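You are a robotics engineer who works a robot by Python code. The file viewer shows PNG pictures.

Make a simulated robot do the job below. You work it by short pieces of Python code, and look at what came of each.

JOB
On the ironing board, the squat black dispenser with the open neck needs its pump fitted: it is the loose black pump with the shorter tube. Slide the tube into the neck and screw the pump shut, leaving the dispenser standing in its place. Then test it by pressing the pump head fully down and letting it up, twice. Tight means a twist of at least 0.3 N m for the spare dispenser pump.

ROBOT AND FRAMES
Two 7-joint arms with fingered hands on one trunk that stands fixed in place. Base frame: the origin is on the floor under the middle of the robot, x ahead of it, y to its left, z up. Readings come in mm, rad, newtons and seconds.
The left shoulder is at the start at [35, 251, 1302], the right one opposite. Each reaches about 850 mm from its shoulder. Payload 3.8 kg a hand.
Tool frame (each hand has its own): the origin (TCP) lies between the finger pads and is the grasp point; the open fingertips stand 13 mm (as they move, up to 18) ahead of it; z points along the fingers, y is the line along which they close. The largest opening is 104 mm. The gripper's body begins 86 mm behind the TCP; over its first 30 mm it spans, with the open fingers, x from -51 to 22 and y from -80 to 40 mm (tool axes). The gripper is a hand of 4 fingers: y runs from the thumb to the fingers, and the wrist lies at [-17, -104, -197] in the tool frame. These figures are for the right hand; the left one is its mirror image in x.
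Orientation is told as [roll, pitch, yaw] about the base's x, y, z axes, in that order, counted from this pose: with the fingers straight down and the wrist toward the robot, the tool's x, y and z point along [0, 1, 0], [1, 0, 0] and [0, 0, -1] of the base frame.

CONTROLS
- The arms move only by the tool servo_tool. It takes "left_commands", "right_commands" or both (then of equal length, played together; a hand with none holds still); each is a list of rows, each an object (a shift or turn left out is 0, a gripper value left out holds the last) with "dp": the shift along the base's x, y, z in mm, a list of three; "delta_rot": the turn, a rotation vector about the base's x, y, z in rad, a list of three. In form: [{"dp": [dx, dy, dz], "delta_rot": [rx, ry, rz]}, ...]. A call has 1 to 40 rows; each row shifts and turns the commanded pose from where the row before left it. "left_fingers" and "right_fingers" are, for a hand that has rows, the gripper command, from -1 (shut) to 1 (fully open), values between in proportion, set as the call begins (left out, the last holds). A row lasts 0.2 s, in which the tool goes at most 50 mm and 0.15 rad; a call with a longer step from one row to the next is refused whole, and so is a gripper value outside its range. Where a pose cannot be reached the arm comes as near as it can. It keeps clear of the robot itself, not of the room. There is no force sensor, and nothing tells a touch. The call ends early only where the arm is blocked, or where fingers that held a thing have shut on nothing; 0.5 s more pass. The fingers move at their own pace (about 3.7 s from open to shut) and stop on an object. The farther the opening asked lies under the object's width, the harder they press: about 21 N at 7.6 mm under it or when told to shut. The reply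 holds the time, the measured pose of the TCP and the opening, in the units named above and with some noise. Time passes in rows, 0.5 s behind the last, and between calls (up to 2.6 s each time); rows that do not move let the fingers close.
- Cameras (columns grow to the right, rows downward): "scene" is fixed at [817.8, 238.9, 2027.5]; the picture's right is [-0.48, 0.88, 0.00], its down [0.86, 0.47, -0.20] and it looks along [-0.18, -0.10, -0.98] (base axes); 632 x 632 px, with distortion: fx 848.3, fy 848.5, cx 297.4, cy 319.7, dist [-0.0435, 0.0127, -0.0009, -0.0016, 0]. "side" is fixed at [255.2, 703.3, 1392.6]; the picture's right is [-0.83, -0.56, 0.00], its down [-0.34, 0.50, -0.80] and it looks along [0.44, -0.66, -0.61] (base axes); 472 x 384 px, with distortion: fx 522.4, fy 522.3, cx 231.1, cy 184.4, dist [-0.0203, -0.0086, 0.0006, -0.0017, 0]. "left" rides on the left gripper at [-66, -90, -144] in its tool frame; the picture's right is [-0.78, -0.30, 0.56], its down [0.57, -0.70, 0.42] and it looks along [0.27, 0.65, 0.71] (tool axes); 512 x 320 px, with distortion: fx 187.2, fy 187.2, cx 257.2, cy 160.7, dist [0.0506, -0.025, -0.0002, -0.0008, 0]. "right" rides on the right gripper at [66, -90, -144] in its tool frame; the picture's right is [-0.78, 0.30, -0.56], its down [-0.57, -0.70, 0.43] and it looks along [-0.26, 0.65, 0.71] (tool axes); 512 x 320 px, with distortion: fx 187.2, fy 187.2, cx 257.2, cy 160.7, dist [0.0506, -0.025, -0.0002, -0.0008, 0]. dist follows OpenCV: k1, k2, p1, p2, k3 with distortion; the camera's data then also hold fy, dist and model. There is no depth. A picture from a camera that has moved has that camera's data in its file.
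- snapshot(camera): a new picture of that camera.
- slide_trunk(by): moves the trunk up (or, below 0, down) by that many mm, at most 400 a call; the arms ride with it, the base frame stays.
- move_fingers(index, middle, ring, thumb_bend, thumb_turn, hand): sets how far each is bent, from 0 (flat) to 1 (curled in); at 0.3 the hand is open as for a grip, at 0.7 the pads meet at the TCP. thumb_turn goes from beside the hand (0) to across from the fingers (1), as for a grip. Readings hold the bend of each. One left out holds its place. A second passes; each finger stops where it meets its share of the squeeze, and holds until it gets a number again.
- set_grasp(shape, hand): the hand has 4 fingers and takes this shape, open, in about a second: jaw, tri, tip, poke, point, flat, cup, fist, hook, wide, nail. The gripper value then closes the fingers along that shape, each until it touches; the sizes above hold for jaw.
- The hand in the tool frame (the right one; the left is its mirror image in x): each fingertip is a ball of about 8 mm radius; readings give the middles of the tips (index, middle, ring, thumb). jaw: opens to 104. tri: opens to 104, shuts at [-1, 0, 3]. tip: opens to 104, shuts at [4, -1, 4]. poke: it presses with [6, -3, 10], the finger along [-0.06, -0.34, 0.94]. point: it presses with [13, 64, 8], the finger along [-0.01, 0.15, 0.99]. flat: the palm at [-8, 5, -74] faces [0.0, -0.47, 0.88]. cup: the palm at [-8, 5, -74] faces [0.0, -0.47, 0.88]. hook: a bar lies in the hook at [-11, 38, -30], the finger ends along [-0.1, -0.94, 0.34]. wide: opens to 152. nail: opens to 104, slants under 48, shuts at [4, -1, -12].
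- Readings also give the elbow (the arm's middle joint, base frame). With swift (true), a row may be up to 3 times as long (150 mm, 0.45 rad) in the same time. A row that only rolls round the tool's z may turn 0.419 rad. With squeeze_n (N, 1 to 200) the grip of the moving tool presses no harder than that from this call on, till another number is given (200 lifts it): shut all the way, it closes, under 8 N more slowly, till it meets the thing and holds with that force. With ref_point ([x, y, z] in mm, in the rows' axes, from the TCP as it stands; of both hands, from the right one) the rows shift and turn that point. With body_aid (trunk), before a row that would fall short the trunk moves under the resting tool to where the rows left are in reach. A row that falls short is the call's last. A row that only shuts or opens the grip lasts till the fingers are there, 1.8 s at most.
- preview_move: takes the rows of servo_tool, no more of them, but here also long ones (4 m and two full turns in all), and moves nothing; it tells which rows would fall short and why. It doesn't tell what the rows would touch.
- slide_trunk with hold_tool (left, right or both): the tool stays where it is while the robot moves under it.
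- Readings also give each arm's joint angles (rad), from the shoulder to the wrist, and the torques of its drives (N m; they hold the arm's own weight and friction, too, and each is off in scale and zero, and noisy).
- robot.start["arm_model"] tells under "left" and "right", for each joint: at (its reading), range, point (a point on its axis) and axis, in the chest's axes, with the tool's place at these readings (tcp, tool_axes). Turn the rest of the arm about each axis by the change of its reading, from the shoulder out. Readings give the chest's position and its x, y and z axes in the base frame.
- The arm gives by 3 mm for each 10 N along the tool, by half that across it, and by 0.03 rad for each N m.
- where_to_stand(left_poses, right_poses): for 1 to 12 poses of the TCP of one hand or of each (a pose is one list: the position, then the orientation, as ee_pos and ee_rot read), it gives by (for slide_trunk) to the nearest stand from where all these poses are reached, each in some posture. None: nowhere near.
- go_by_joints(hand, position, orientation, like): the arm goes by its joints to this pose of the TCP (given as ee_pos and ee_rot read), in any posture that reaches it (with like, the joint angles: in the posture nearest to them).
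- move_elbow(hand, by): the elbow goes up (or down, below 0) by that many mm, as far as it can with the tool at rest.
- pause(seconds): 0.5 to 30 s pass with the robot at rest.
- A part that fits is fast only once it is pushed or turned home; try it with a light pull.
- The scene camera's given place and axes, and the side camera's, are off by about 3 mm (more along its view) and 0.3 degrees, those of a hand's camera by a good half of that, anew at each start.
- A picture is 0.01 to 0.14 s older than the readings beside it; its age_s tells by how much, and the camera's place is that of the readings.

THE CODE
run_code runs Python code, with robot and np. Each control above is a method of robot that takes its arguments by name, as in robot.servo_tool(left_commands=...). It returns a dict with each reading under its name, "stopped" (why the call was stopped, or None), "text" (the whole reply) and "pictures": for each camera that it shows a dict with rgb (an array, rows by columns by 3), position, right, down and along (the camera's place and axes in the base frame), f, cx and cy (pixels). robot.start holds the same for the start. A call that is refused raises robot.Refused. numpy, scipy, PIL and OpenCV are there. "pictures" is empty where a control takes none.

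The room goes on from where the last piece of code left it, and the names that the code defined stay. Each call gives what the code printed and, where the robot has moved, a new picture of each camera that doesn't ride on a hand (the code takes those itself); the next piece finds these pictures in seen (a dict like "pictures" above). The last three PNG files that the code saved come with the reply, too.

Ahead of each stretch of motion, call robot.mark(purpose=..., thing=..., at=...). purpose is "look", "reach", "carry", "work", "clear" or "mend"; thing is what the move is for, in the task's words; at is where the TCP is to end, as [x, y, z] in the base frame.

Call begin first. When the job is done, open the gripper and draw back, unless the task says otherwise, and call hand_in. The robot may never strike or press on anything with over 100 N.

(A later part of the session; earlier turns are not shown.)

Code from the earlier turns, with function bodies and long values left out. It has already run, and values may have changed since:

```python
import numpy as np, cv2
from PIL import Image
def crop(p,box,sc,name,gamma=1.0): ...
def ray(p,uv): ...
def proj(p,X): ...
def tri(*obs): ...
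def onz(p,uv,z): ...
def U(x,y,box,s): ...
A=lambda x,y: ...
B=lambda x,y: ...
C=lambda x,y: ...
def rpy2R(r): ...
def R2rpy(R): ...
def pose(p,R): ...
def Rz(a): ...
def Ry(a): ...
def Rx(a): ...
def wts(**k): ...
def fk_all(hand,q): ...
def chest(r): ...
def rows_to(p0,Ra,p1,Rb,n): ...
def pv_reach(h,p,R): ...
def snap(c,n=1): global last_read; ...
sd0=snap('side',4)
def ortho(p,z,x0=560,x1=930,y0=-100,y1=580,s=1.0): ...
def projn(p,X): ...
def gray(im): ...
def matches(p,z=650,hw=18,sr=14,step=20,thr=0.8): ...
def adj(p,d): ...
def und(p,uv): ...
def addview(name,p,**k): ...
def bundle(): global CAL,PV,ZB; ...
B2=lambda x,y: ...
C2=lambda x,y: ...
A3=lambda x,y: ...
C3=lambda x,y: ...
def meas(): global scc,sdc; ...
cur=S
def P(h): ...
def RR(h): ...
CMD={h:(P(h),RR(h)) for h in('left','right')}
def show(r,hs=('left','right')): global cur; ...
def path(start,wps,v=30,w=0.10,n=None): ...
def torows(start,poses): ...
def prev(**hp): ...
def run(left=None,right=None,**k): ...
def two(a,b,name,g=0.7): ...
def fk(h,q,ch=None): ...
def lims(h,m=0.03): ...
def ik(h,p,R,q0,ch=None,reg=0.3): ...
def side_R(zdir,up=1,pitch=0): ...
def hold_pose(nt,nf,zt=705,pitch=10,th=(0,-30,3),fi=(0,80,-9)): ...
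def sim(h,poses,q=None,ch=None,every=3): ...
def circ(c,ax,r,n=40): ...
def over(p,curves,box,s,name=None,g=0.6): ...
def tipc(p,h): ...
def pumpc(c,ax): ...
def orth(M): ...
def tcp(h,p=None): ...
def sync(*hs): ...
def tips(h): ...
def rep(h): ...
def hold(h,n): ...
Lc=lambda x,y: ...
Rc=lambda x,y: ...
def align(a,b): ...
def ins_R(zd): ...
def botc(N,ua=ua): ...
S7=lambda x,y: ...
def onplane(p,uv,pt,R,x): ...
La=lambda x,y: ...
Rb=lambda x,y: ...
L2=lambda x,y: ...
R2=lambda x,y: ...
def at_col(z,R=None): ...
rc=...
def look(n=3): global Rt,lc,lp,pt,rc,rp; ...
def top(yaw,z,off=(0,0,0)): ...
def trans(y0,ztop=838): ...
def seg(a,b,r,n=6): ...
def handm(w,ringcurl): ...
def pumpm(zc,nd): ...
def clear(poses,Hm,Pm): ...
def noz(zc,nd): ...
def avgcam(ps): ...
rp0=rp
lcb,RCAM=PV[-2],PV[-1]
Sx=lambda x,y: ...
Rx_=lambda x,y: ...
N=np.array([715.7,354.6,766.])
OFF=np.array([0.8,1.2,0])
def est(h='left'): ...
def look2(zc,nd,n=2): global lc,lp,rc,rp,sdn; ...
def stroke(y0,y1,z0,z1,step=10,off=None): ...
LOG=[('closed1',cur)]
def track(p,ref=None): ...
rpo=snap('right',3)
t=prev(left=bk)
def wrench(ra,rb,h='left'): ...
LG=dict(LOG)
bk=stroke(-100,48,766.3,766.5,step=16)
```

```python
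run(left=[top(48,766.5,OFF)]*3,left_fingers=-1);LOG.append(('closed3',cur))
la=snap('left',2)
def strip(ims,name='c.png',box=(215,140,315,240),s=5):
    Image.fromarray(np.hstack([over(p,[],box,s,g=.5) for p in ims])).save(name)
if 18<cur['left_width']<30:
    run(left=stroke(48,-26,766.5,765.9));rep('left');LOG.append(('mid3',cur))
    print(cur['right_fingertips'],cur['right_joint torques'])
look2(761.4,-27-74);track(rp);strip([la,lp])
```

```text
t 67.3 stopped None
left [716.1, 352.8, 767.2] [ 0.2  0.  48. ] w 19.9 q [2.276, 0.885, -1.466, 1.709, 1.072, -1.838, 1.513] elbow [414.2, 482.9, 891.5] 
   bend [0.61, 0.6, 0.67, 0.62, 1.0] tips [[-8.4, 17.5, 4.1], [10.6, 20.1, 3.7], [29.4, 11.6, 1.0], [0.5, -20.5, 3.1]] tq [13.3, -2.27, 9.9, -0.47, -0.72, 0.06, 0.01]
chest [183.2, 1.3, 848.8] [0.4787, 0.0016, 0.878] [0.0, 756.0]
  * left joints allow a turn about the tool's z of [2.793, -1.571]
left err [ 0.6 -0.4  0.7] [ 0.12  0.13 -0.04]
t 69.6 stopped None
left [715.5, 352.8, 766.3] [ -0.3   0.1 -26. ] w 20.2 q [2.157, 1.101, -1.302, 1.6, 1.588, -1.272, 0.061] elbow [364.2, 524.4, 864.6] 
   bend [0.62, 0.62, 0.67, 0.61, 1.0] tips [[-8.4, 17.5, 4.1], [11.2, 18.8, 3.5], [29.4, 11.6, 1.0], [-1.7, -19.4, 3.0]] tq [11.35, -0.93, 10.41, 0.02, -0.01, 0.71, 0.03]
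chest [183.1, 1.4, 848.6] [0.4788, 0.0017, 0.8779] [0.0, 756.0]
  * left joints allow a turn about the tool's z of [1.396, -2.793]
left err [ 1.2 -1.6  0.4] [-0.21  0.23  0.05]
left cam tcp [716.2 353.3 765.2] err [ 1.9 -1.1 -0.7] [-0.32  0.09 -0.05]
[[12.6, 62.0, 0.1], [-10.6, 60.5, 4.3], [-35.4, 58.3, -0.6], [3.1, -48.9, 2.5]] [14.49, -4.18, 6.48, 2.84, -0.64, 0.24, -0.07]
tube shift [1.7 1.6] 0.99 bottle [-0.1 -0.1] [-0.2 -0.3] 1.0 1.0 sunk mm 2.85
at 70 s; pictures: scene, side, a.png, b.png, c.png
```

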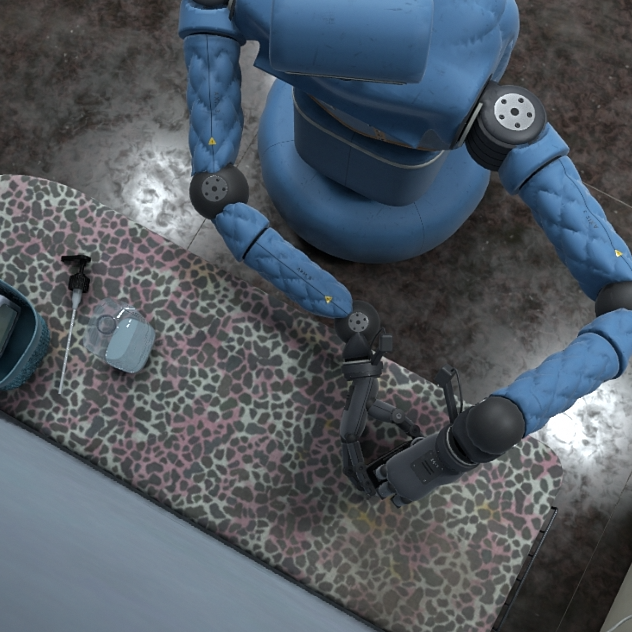

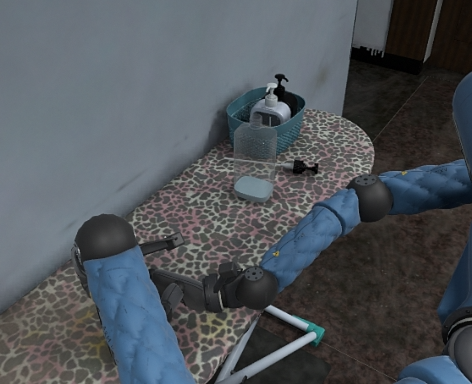

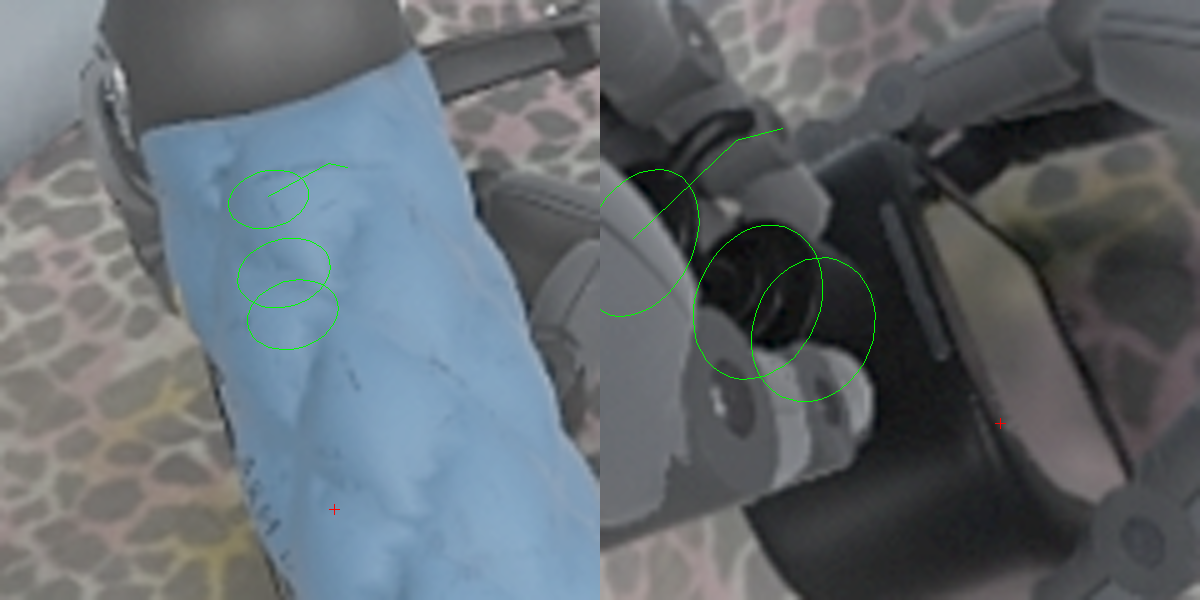

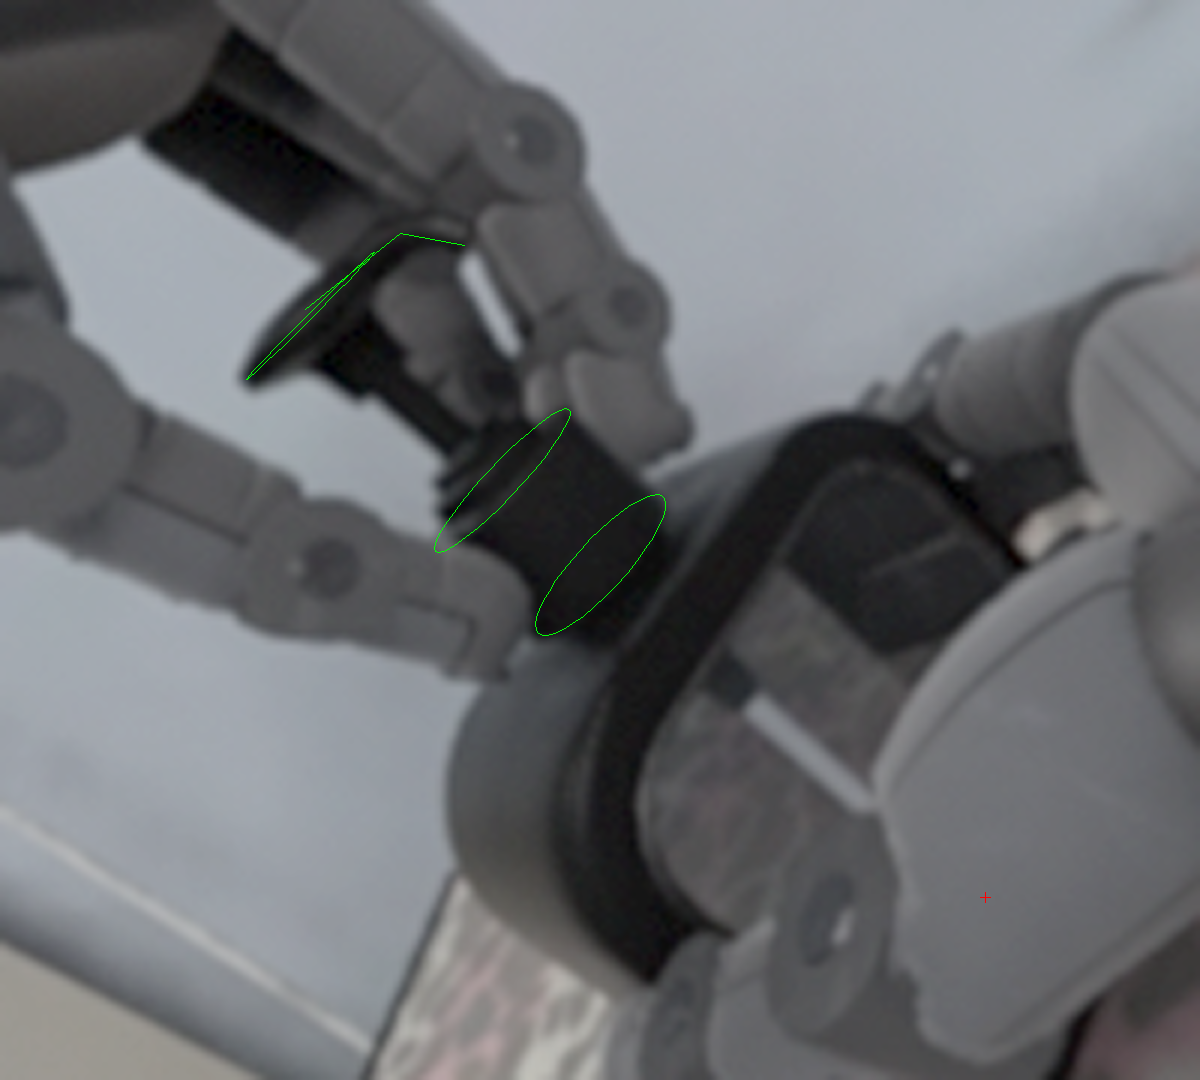

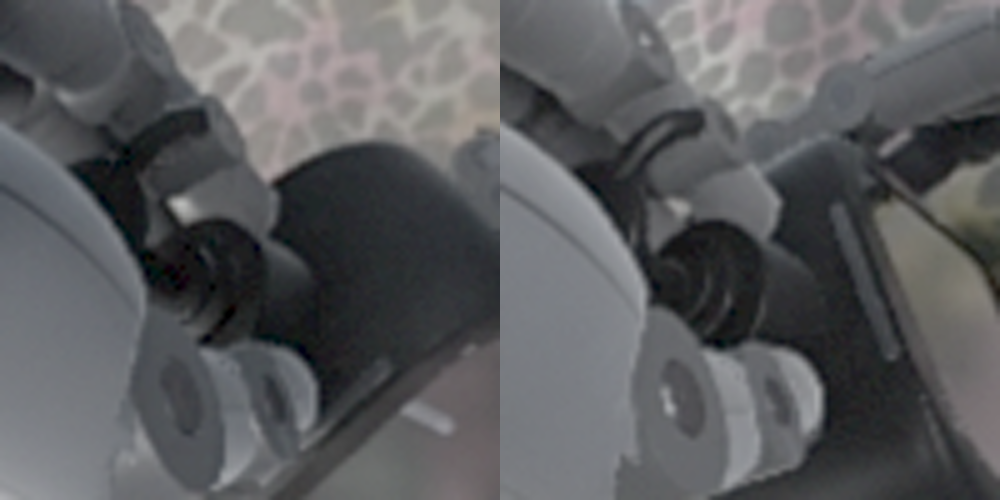

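```python
lb=lp
run(left=stroke(-26,-100,765.9,765.3));rep('left');LOG.append(('end3',cur))
print(cur['right_fingertips'],cur['right_joint torques'])
look2(760.8,-27-148);track(rp);strip([la,lb,lp])
```

```text
t 72.1 stopped None
left [716.1, 354.2, 767.3] [-1.000e-01 -2.000e-01 -1.002e+02] w 20.2 q [2.176, 0.688, -1.244, 0.744, 2.018, -1.918, -1.484] elbow [460.1, 437.4, 877.5] 
   bend [0.62, 0.62, 0.67, 0.61, 1.0] tips [[-8.4, 17.5, 4.1], [11.2, 18.8, 3.5], [29.4, 11.6, 1.0], [-1.7, -19.4, 3.0]] tq [15.01, -2.21, 6.4, 1.16, 0.59, 0.7, -0.05]
chest [184.2, 0.9, 847.8] [0.4802, 0.0016, 0.8772] [0.0, 756.0]
  * left joints allow a turn about the tool's z of [0.175, -4.189]
left err [ 1.  -1.7  2. ] [-0.21  0.15 -0.15]
left cam tcp [715.7 354.6 764.3] err [ 0.6 -1.3 -1. ] [-0.21  0.19 -0.26]
[[12.9, 63.5, 0.6], [-10.6, 60.5, 4.3], [-35.4, 58.3, -0.6], [4.6, -49.2, 2.4]] [14.35, -5.73, 6.17, 3.85, -0.71, 0.66, -0.18]
tube shift [2.1 1.8] 0.99 bottle [ 0.  -0.4] [-0.2 -0.3] 1.0 0.99 sunk mm 3.4
at 72 s; pictures: scene, side, a.png, b.png, c.png
```

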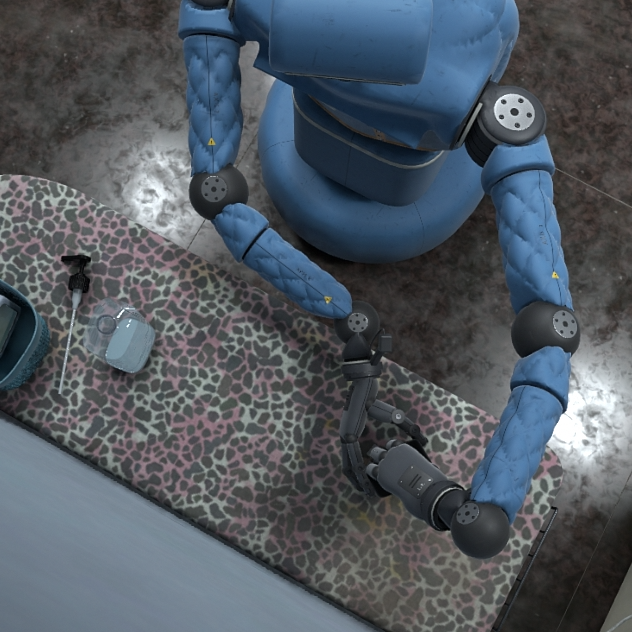

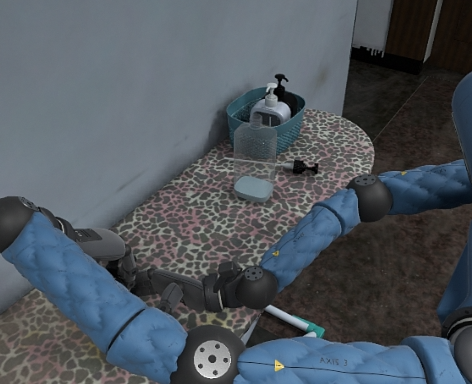

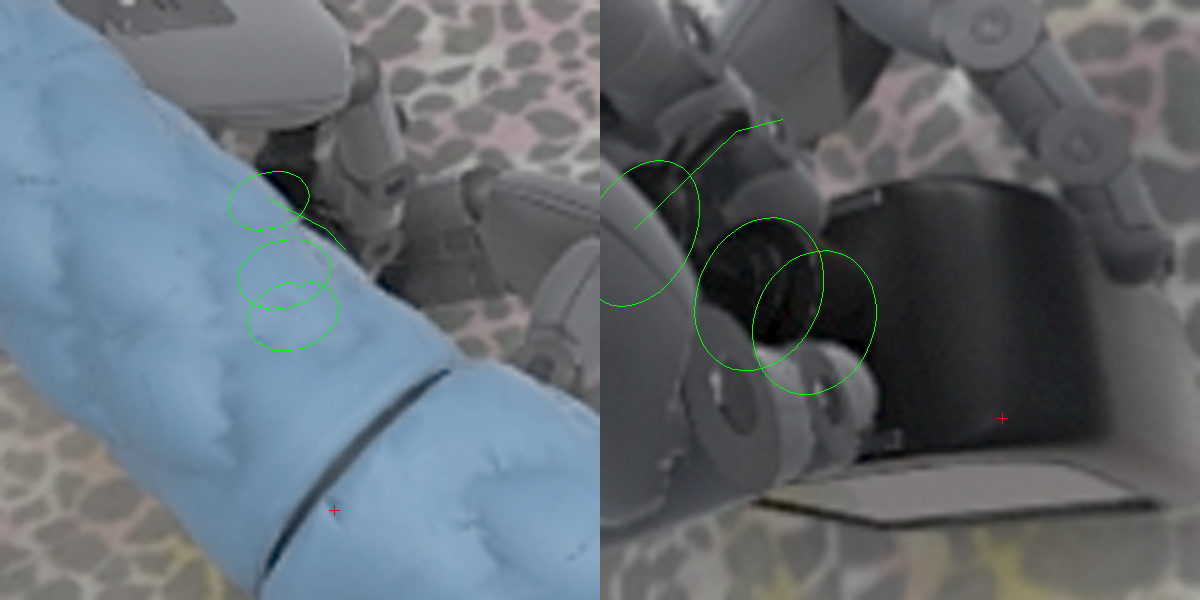

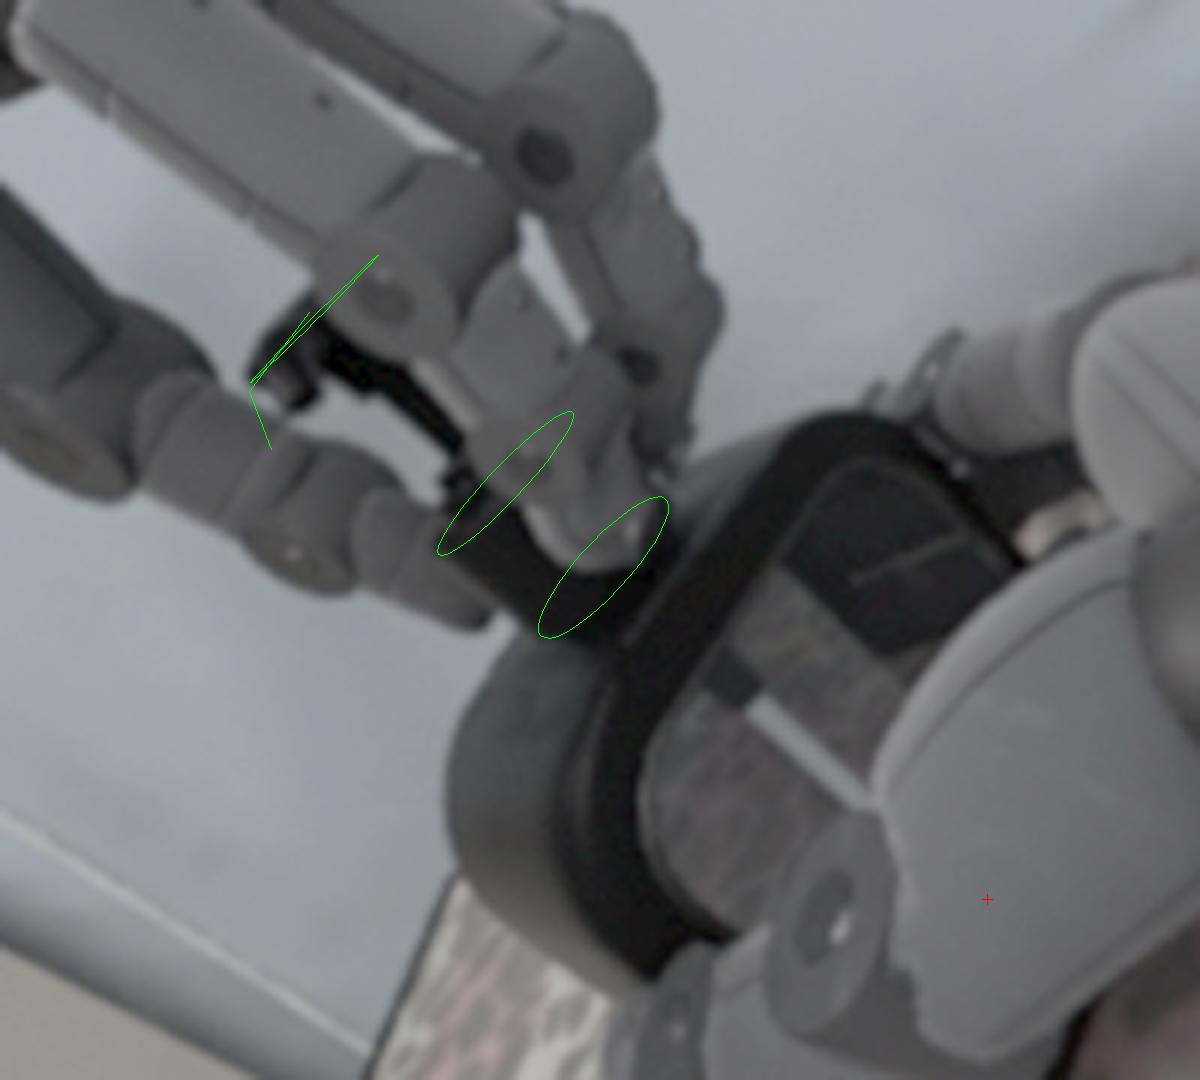

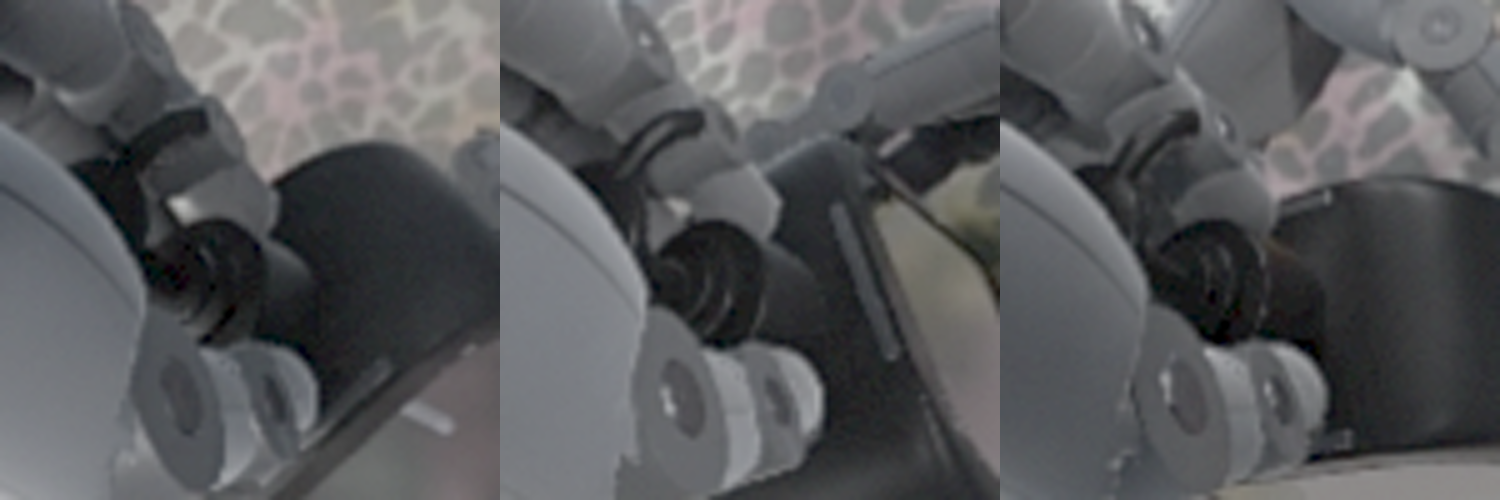

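```python
bk=stroke(-100,52,765.3,765.6,step=16)
print(clear(bk,handm(76,False),pumpm(760.8,-168)[12:]))
t=prev(left=bk);print(t)
if 'short' not in t:
    run(left=hold('left',3)+bk,left_fingers=0.46);rep('left');LOG.append(('pre4',cur))
look2(760.8,-168);track(rp)
```

```text
[18 18 19 18 18 14  8  4  5 10 14 17]
every row is in reach
left fingertips at the last pose, as now bent (base frame): [[733.0, 362.0, 762.0], [719.0, 374.0, 762.0], [700.0, 380.0, 765.0], [704.0, 336.0, 763.0]]
t 76.8 stopped None
left [716.2, 351.4, 766.2] [-0.1  0.2 51.9] w 76.8 q [2.279, 0.866, -1.475, 1.693, 1.075, -1.869, 1.578] elbow [421.5, 477.1, 895.3] 
   bend [0.41, 0.41, 0.41, 0.41, 0.99] tips [[-11.2, 45.0, 5.2], [10.6, 45.7, 3.6], [32.9, 44.9, 0.9], [0.4, -47.0, 2.8]] tq [13.0, -1.81, 9.76, -0.36, -0.92, 0.2, 0.08]
chest [184.2, 1.6, 849.2] [0.4789, 0.0016, 0.8779] [0.0, 756.0]
  * left joints allow a turn about the tool's z of [2.793, -1.396]
left err [ 0.6 -1.8  0.6] [-0.17  0.06 -0.09]
left cam tcp [716.1 351.5 765. ] err [ 0.5 -1.7 -0.6] [-0.1  -0.08 -0.16]
tube shift [2.1 2.3] 0.99 bottle [0.2 0. ] [-0.2  0.2] 0.99 0.99 sunk mm 3.35
at 77 s; pictures: scene, side, a.png, b.png
```

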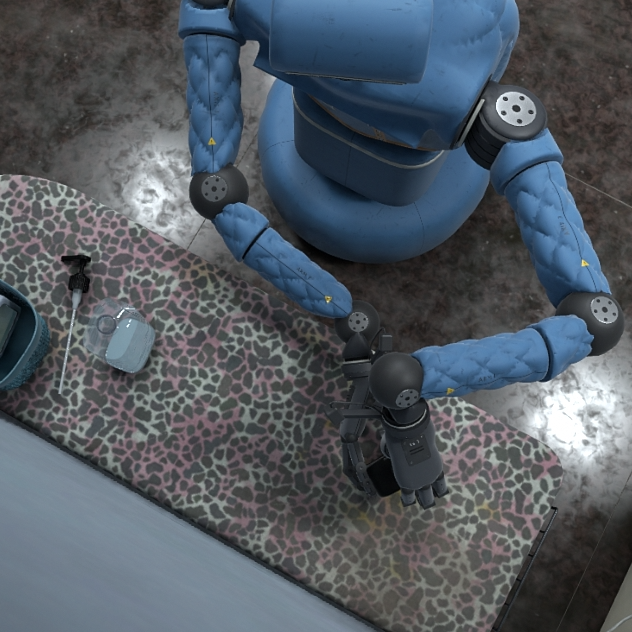

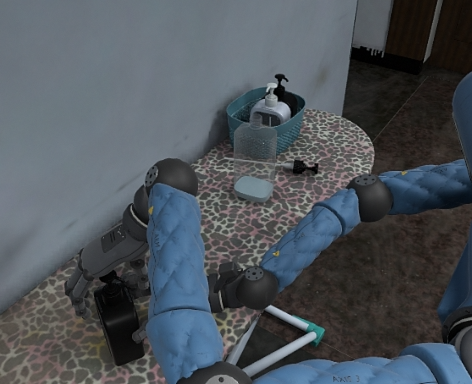

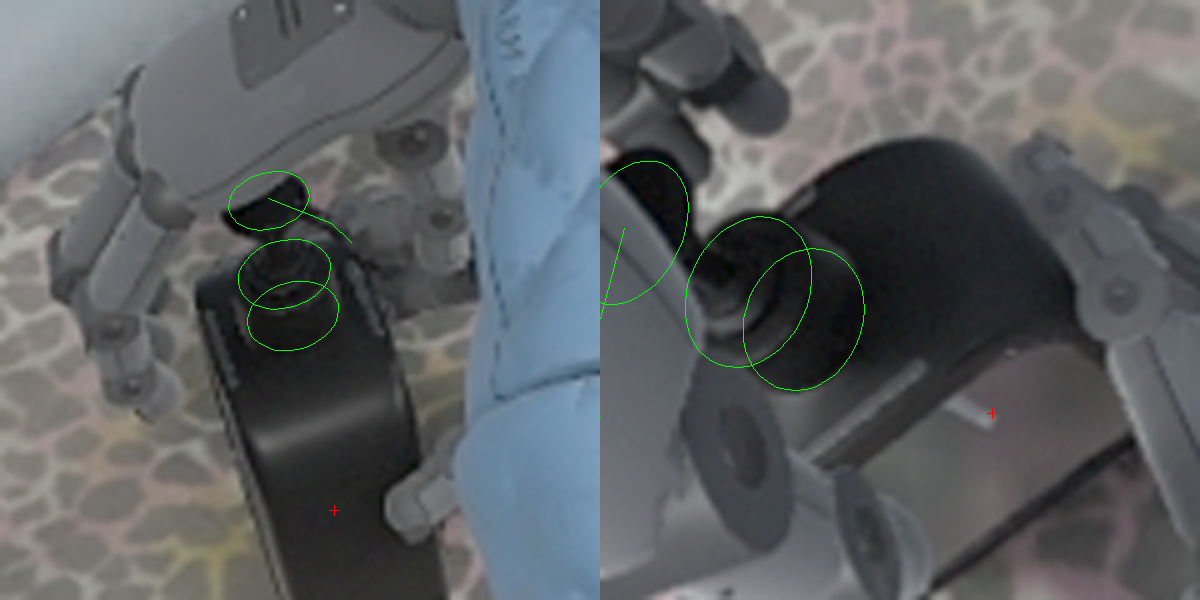

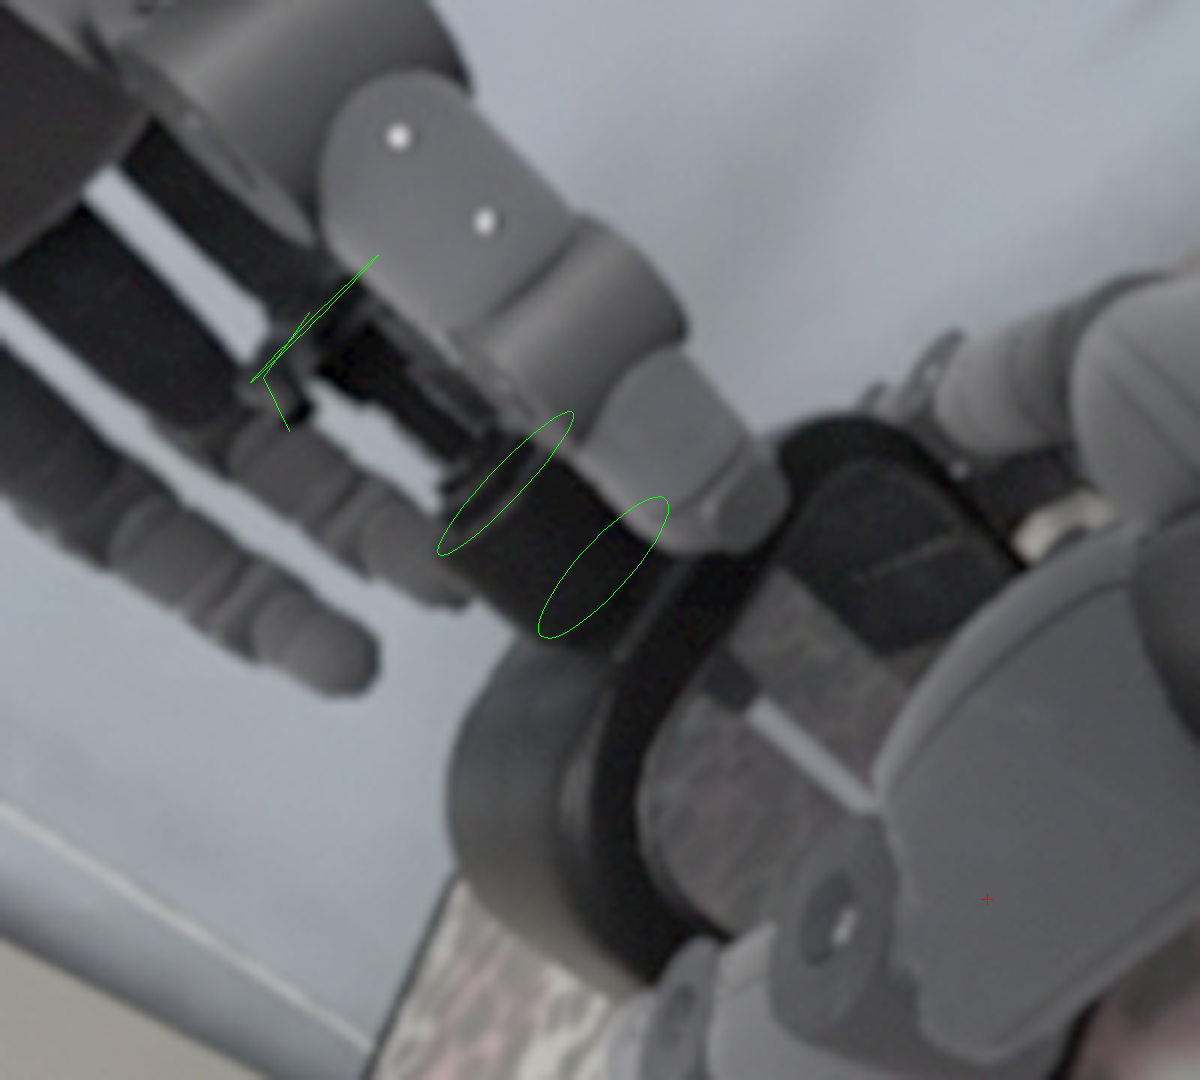

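```python
CMD['left']=(CMD['left'][0]+[0.5,-1.2,0],CMD['left'][1])
run(left=[top(52,765.4,OFF)]*9,left_fingers=-1,squeeze_n=200);LOG.append(('closed4',cur));rep('left')
la=snap('left',2)
if 16<cur['left_width']<30:
    run(left=stroke(52,2,765.4,765.0,step=8));rep('left');LOG.append(('4a',cur))
    print(cur['right_fingertips'],cur['right_joint torques'])
look2(760.4,-168-50);track(rp)
```

```text
t 79.0 stopped None
left [715.4, 353.2, 765.6] [-0.2  0.2 51.8] w 23.9 q [2.278, 0.871, -1.475, 1.696, 1.075, -1.868, 1.574] elbow [419.7, 479.0, 891.6] 
   bend [0.6, 0.6, 0.66, 0.6, 1.0] tips [[-8.1, 20.3, 5.2], [10.9, 22.0, 3.1], [30.3, 12.7, -0.3], [0.6, -22.6, 3.2]] tq [13.42, -1.78, 9.65, -0.13, -0.36, 0.0, 0.05]
chest [184.3, 1.6, 849.1] [0.479, 0.0016, 0.8778] [0.0, 756.0]
  * left joints allow a turn about the tool's z of [2.793, -1.396]
left err [-0.2  0.   0.2] [-0.29  0.01 -0.2 ]
left cam tcp [715.9 353.2 764.5] err [ 0.3  0.1 -0.9] [-0.24  0.05 -0.31]
t 81.2 stopped None
left [714.9, 353.4, 765.2] [ 0.3 -0.1  1.8] w 20.4 q [2.218, 1.089, -1.382, 1.754, 1.281, -1.377, 0.698] elbow [371.1, 521.5, 873.9] 
   bend [0.61, 0.61, 0.66, 0.61, 1.0] tips [[-8.1, 18.3, 5.5], [11.0, 20.5, 3.3], [30.3, 12.7, -0.3], [-0.6, -20.1, 2.5]] tq [11.43, -0.86, 10.51, -0.48, -0.57, 0.54, -0.04]
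chest [184.1, 1.7, 849.2] [0.4788, 0.0017, 0.8779] [0.0, 756.0]
  * left joints allow a turn about the tool's z of [1.92, -2.269]
left err [ 0.4 -0.4  0.2] [ 0.29 -0.05 -0.17]
left cam tcp [715.3 353.  763.1] err [ 0.8 -0.7 -1.9] [ 0.06 -0.07 -0.42]
[[12.6, 61.8, 0.7], [-10.6, 60.5, 4.3], [-35.4, 58.3, -0.6], [2.7, -48.3, 2.8]] [15.09, -4.27, 6.56, 1.96, -0.65, 0.07, -0.05]
tube shift [2.5 2.7] 0.99 bottle [-0.2  0.2] [-0.3  0.3] 1.0 1.0 sunk mm 4.08
at 81 s; pictures: scene, side, a.png, b.png
```

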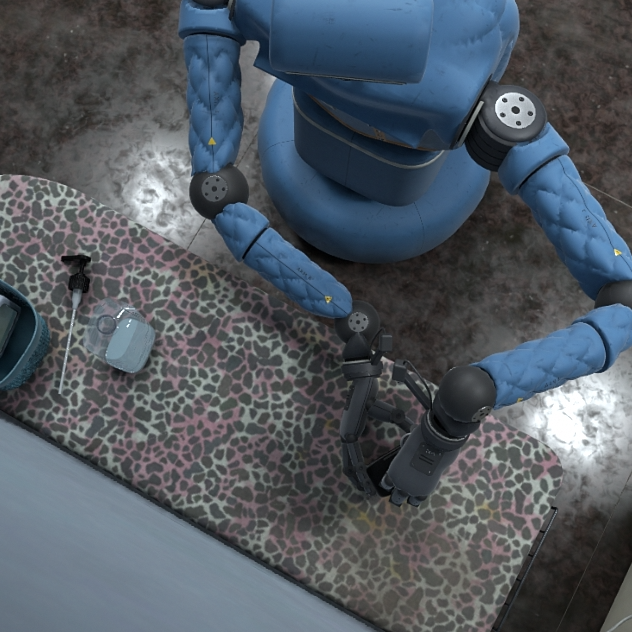

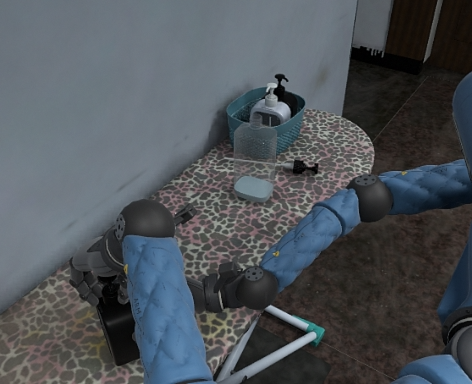

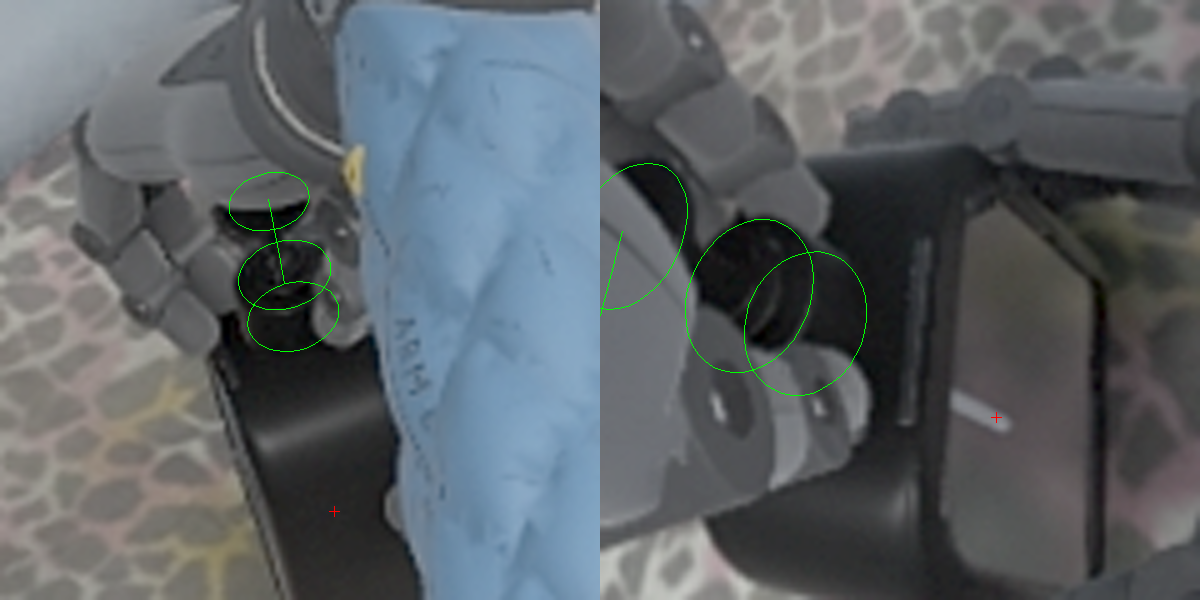

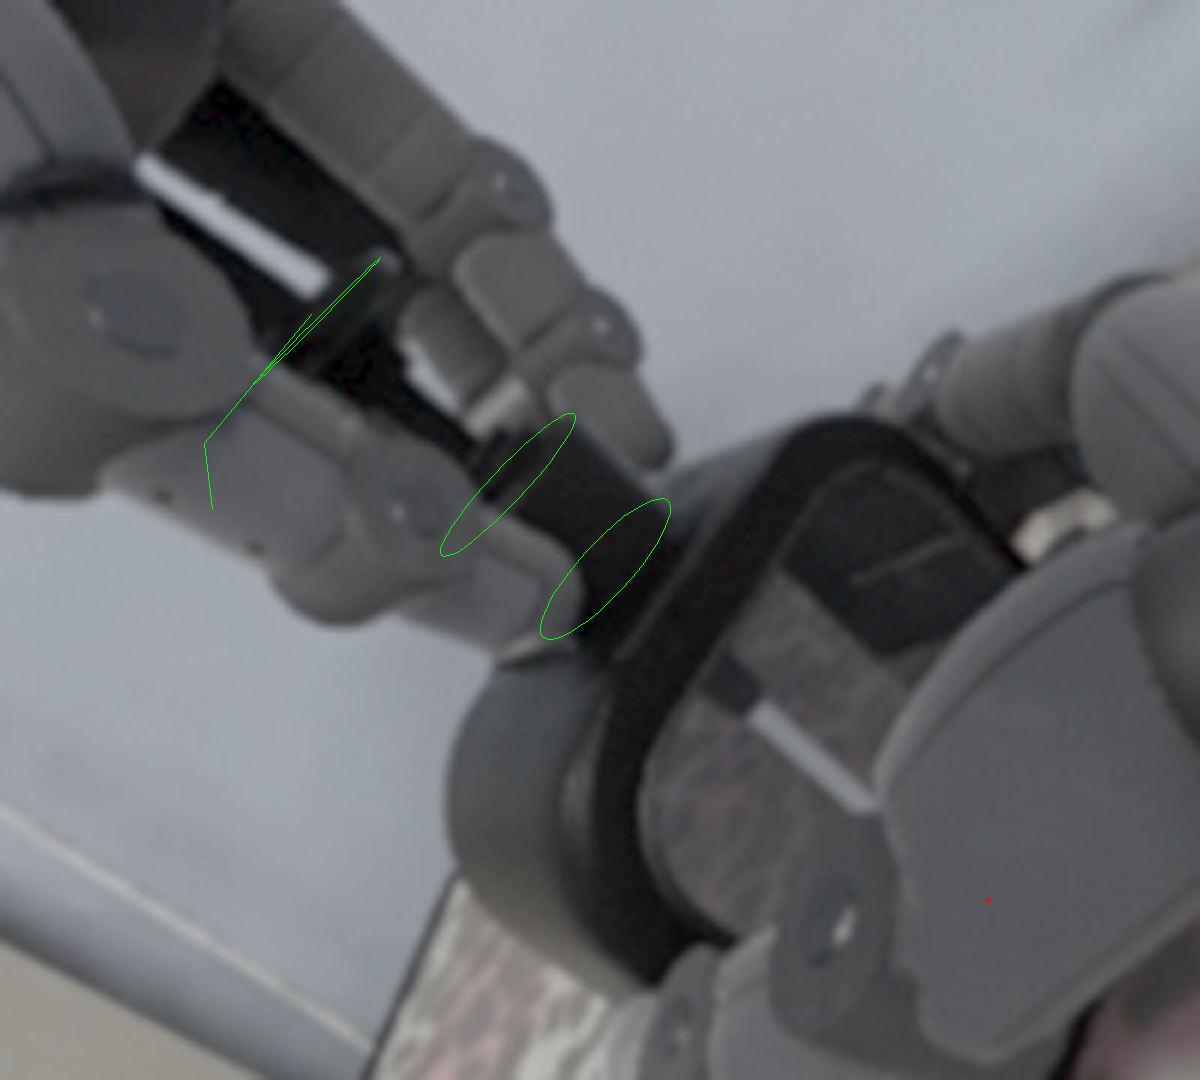

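```python
run(left=stroke(2,-48,765.0,764.9,step=8));rep('left');LOG.append(('4b',cur))
print(cur['right_fingertips'],cur['right_joint torques'])
look2(760.0,-168-100);track(rp)
```

```text
t 83.2 stopped None
left [714.6, 354.5, 765.9] [ -0.1  -0.2 -47.7] w 20.4 q [2.159, 1.056, -1.304, 1.424, 1.843, -1.33, -0.445] elbow [375.5, 515.3, 862.0] 
   bend [0.62, 0.62, 0.66, 0.62, 0.99] tips [[-8.1, 18.3, 5.5], [10.7, 18.8, 3.2], [30.3, 12.7, -0.3], [-2.8, -18.4, 3.4]] tq [12.52, -1.38, 10.53, 0.57, 0.6, 0.42, -0.07]
chest [184.9, 2.0, 847.0] [0.4804, 0.0019, 0.877] [0.0, 756.0]
  * left joints allow a turn about the tool's z of [1.047, -3.142]
left err [ 0.3 -0.5  1. ] [-0.2  -0.03  0.27]
left cam tcp [713.8 356.6 763.1] err [-0.5  1.6 -1.8] [-0.21 -0.13  0.17]
[[12.6, 61.8, 0.7], [-10.6, 60.5, 4.3], [-35.4, 58.3, -0.6], [2.7, -48.3, 2.8]] [14.54, -4.49, 6.8, 1.96, -0.74, 0.19, -0.08]
tube shift [2.5 2.7] 0.99 bottle [-0.3  0.2] [-0.3 -0.1] 1.0 0.99 sunk mm 4.27
at 83 s; pictures: scene, side, a.png, b.png
```

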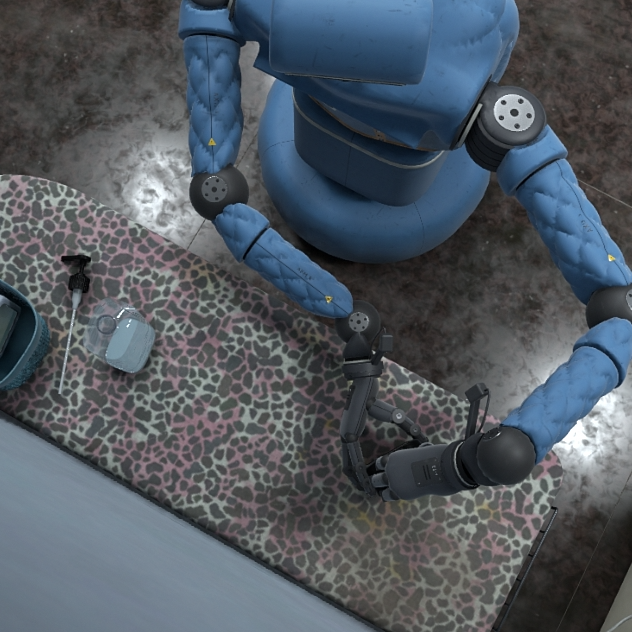

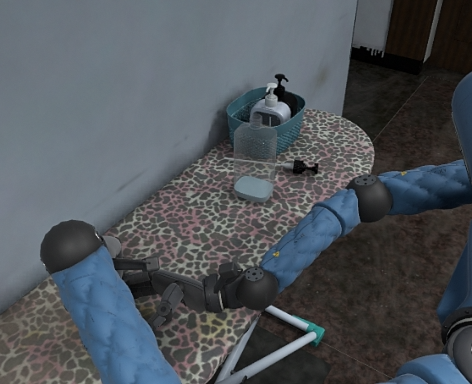

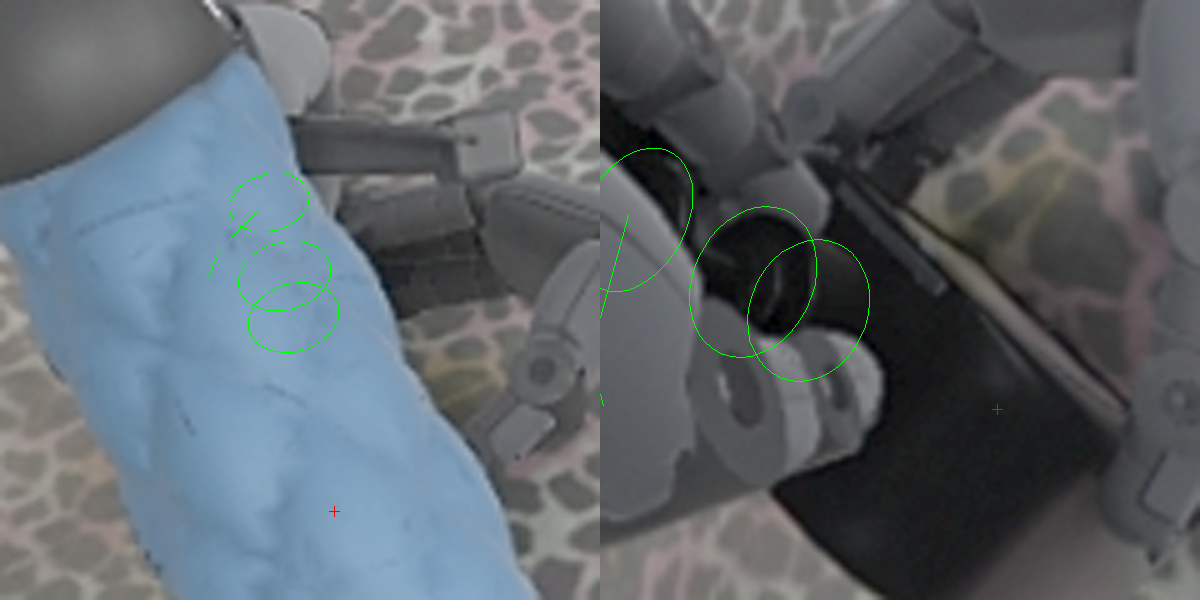

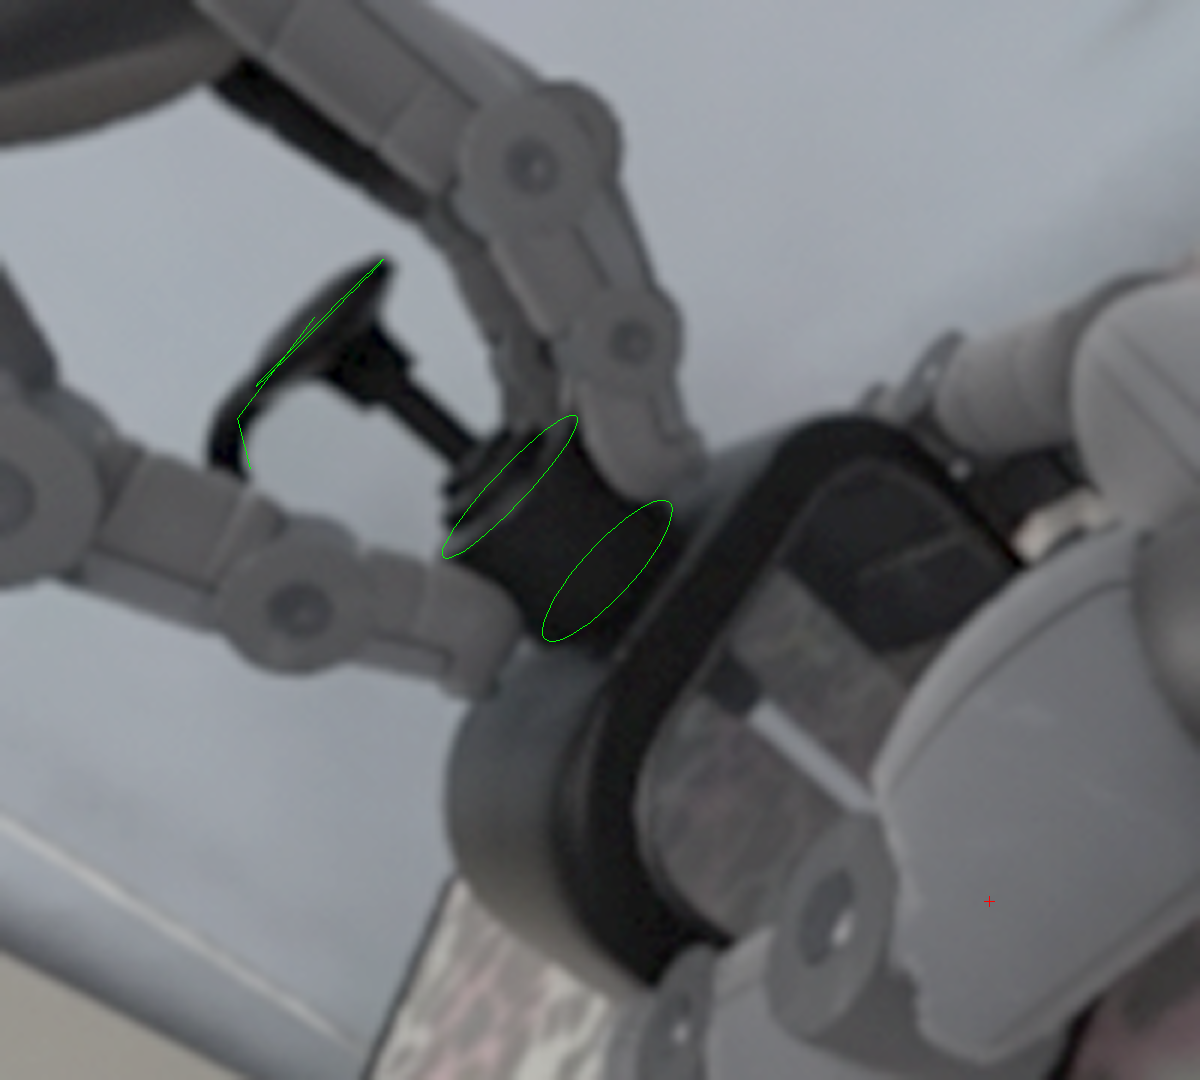

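```python
sdc_=adj(sd0,CAL['side'])
nt_,e=tri((RCAM,U(403,168,(145,85),8)),(sdc_,U(363,130,(75,250),8)));print(nt_,e)
d=nt_-np.array([716,355.3,764.3]);NR=np.hypot(d[0],d[1]);NZ=d[2];print(NR,NZ,np.degrees(np.arctan2(d[1],d[0])))
u0=np.r_[d[:2]/NR,0];nrm=np.cross(u0,[0,0,1])
def onv(p,uv):
    o,dd=ray(p,uv);c=np.array([716,355.3,764.3]);X=o+dd*((c-o)@nrm)/(dd@nrm);return ((X-c)@u0).round(1),(X-c)[2].round(1)
PROF=[onv(RCAM,U(x-640,y,(145,85),8)) for x,y in [(915,195),(950,165),(985,152),(1015,155),(1043,168)]];print(PROF)
def noz(zc,nd):
    c=np.array([715.9,355,zc]);u=np.array([np.cos(np.radians(nd)),np.sin(np.radians(nd)),0]);return [[c+r*u+[0,0,z] for r,z in PROF]]+pumpc(c,np.array([0,0,1.]))
over(rc,[noz(760.1,a)[0] for a in (80,92,104,116)],(140,105,200,165),16,'c.png',.5)
```

```text
[716.5 329.  800.5] [0.2, 0.2]
26.304752422328566 36.200000000000045 -88.91085783010348
[(np.float64(14.5), np.float64(42.7)), (np.float64(19.7), np.float64(42.2)), (np.float64(23.4), np.float64(40.8)), (np.float64(25.4), np.float64(38.8)), (np.float64(26.5), np.float64(36.3))]
at 83 s; pictures: c.png
```

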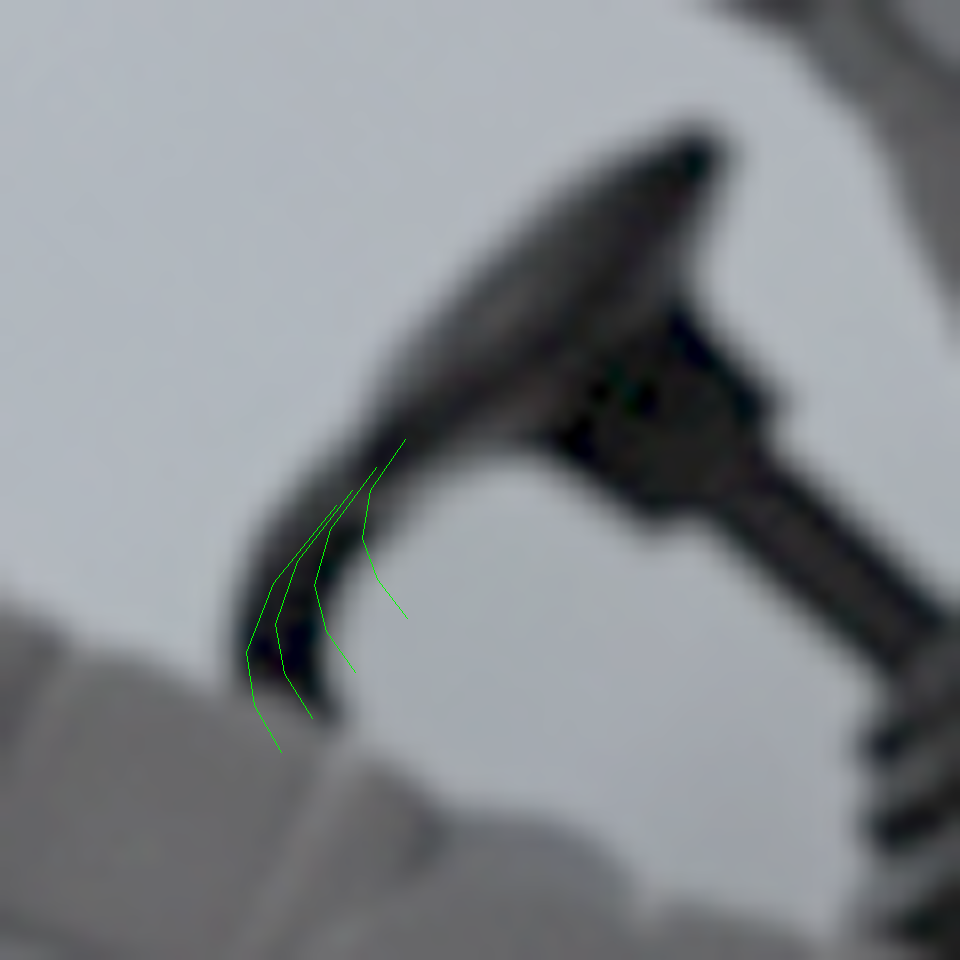

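```python
run(left=stroke(-48,-66,764.9,764.9,step=5));rep('left');LOG.append(('4c',cur))
print(cur['right_fingertips'],cur['right_joint torques'])
look2(760.0,87,3);track(rp)
over(rc,[noz(760.0,a)[0] for a in (80,90,100,110)],(140,105,200,165),16,'c.png',.5)
```

```text
t 84.7 stopped None
left [714.7, 355.0, 766.2] [ -0.1  -0.3 -65.2] w 20.8 q [2.133, 0.965, -1.25, 1.236, 1.963, -1.492, -0.808] elbow [401.2, 497.0, 864.3] 
   bend [0.62, 0.62, 0.66, 0.62, 0.99] tips [[-8.2, 18.6, 3.9], [10.7, 18.8, 3.2], [30.3, 12.7, -0.3], [-2.8, -18.4, 3.4]] tq [13.79, -0.69, 9.83, 1.04, 0.81, 0.38, -0.14]
chest [184.9, 2.0, 847.0] [0.4804, 0.0019, 0.8771] [0.0, 756.0]
  * left joints allow a turn about the tool's z of [0.698, -3.491]
left err [ 0.2 -0.4  1.3] [-0.28 -0.07  0.8 ]
left cam tcp [713.7 356.7 763.3] err [-0.8  1.3 -1.6] [-0.36 -0.05  0.75]
[[12.6, 61.8, 0.7], [-10.6, 60.5, 4.3], [-35.1, 56.8, 0.4], [3.4, -48.8, 3.3]] [14.12, -4.64, 6.4, 2.66, -0.84, 0.48, -0.1]
tube shift [2.2 2.4] 0.99 bottle [-0.3  0. ] [-0.5 -0.6] 1.0 0.99 sunk mm 4.14
at 85 s; pictures: scene, side, a.png, b.png, c.png
```

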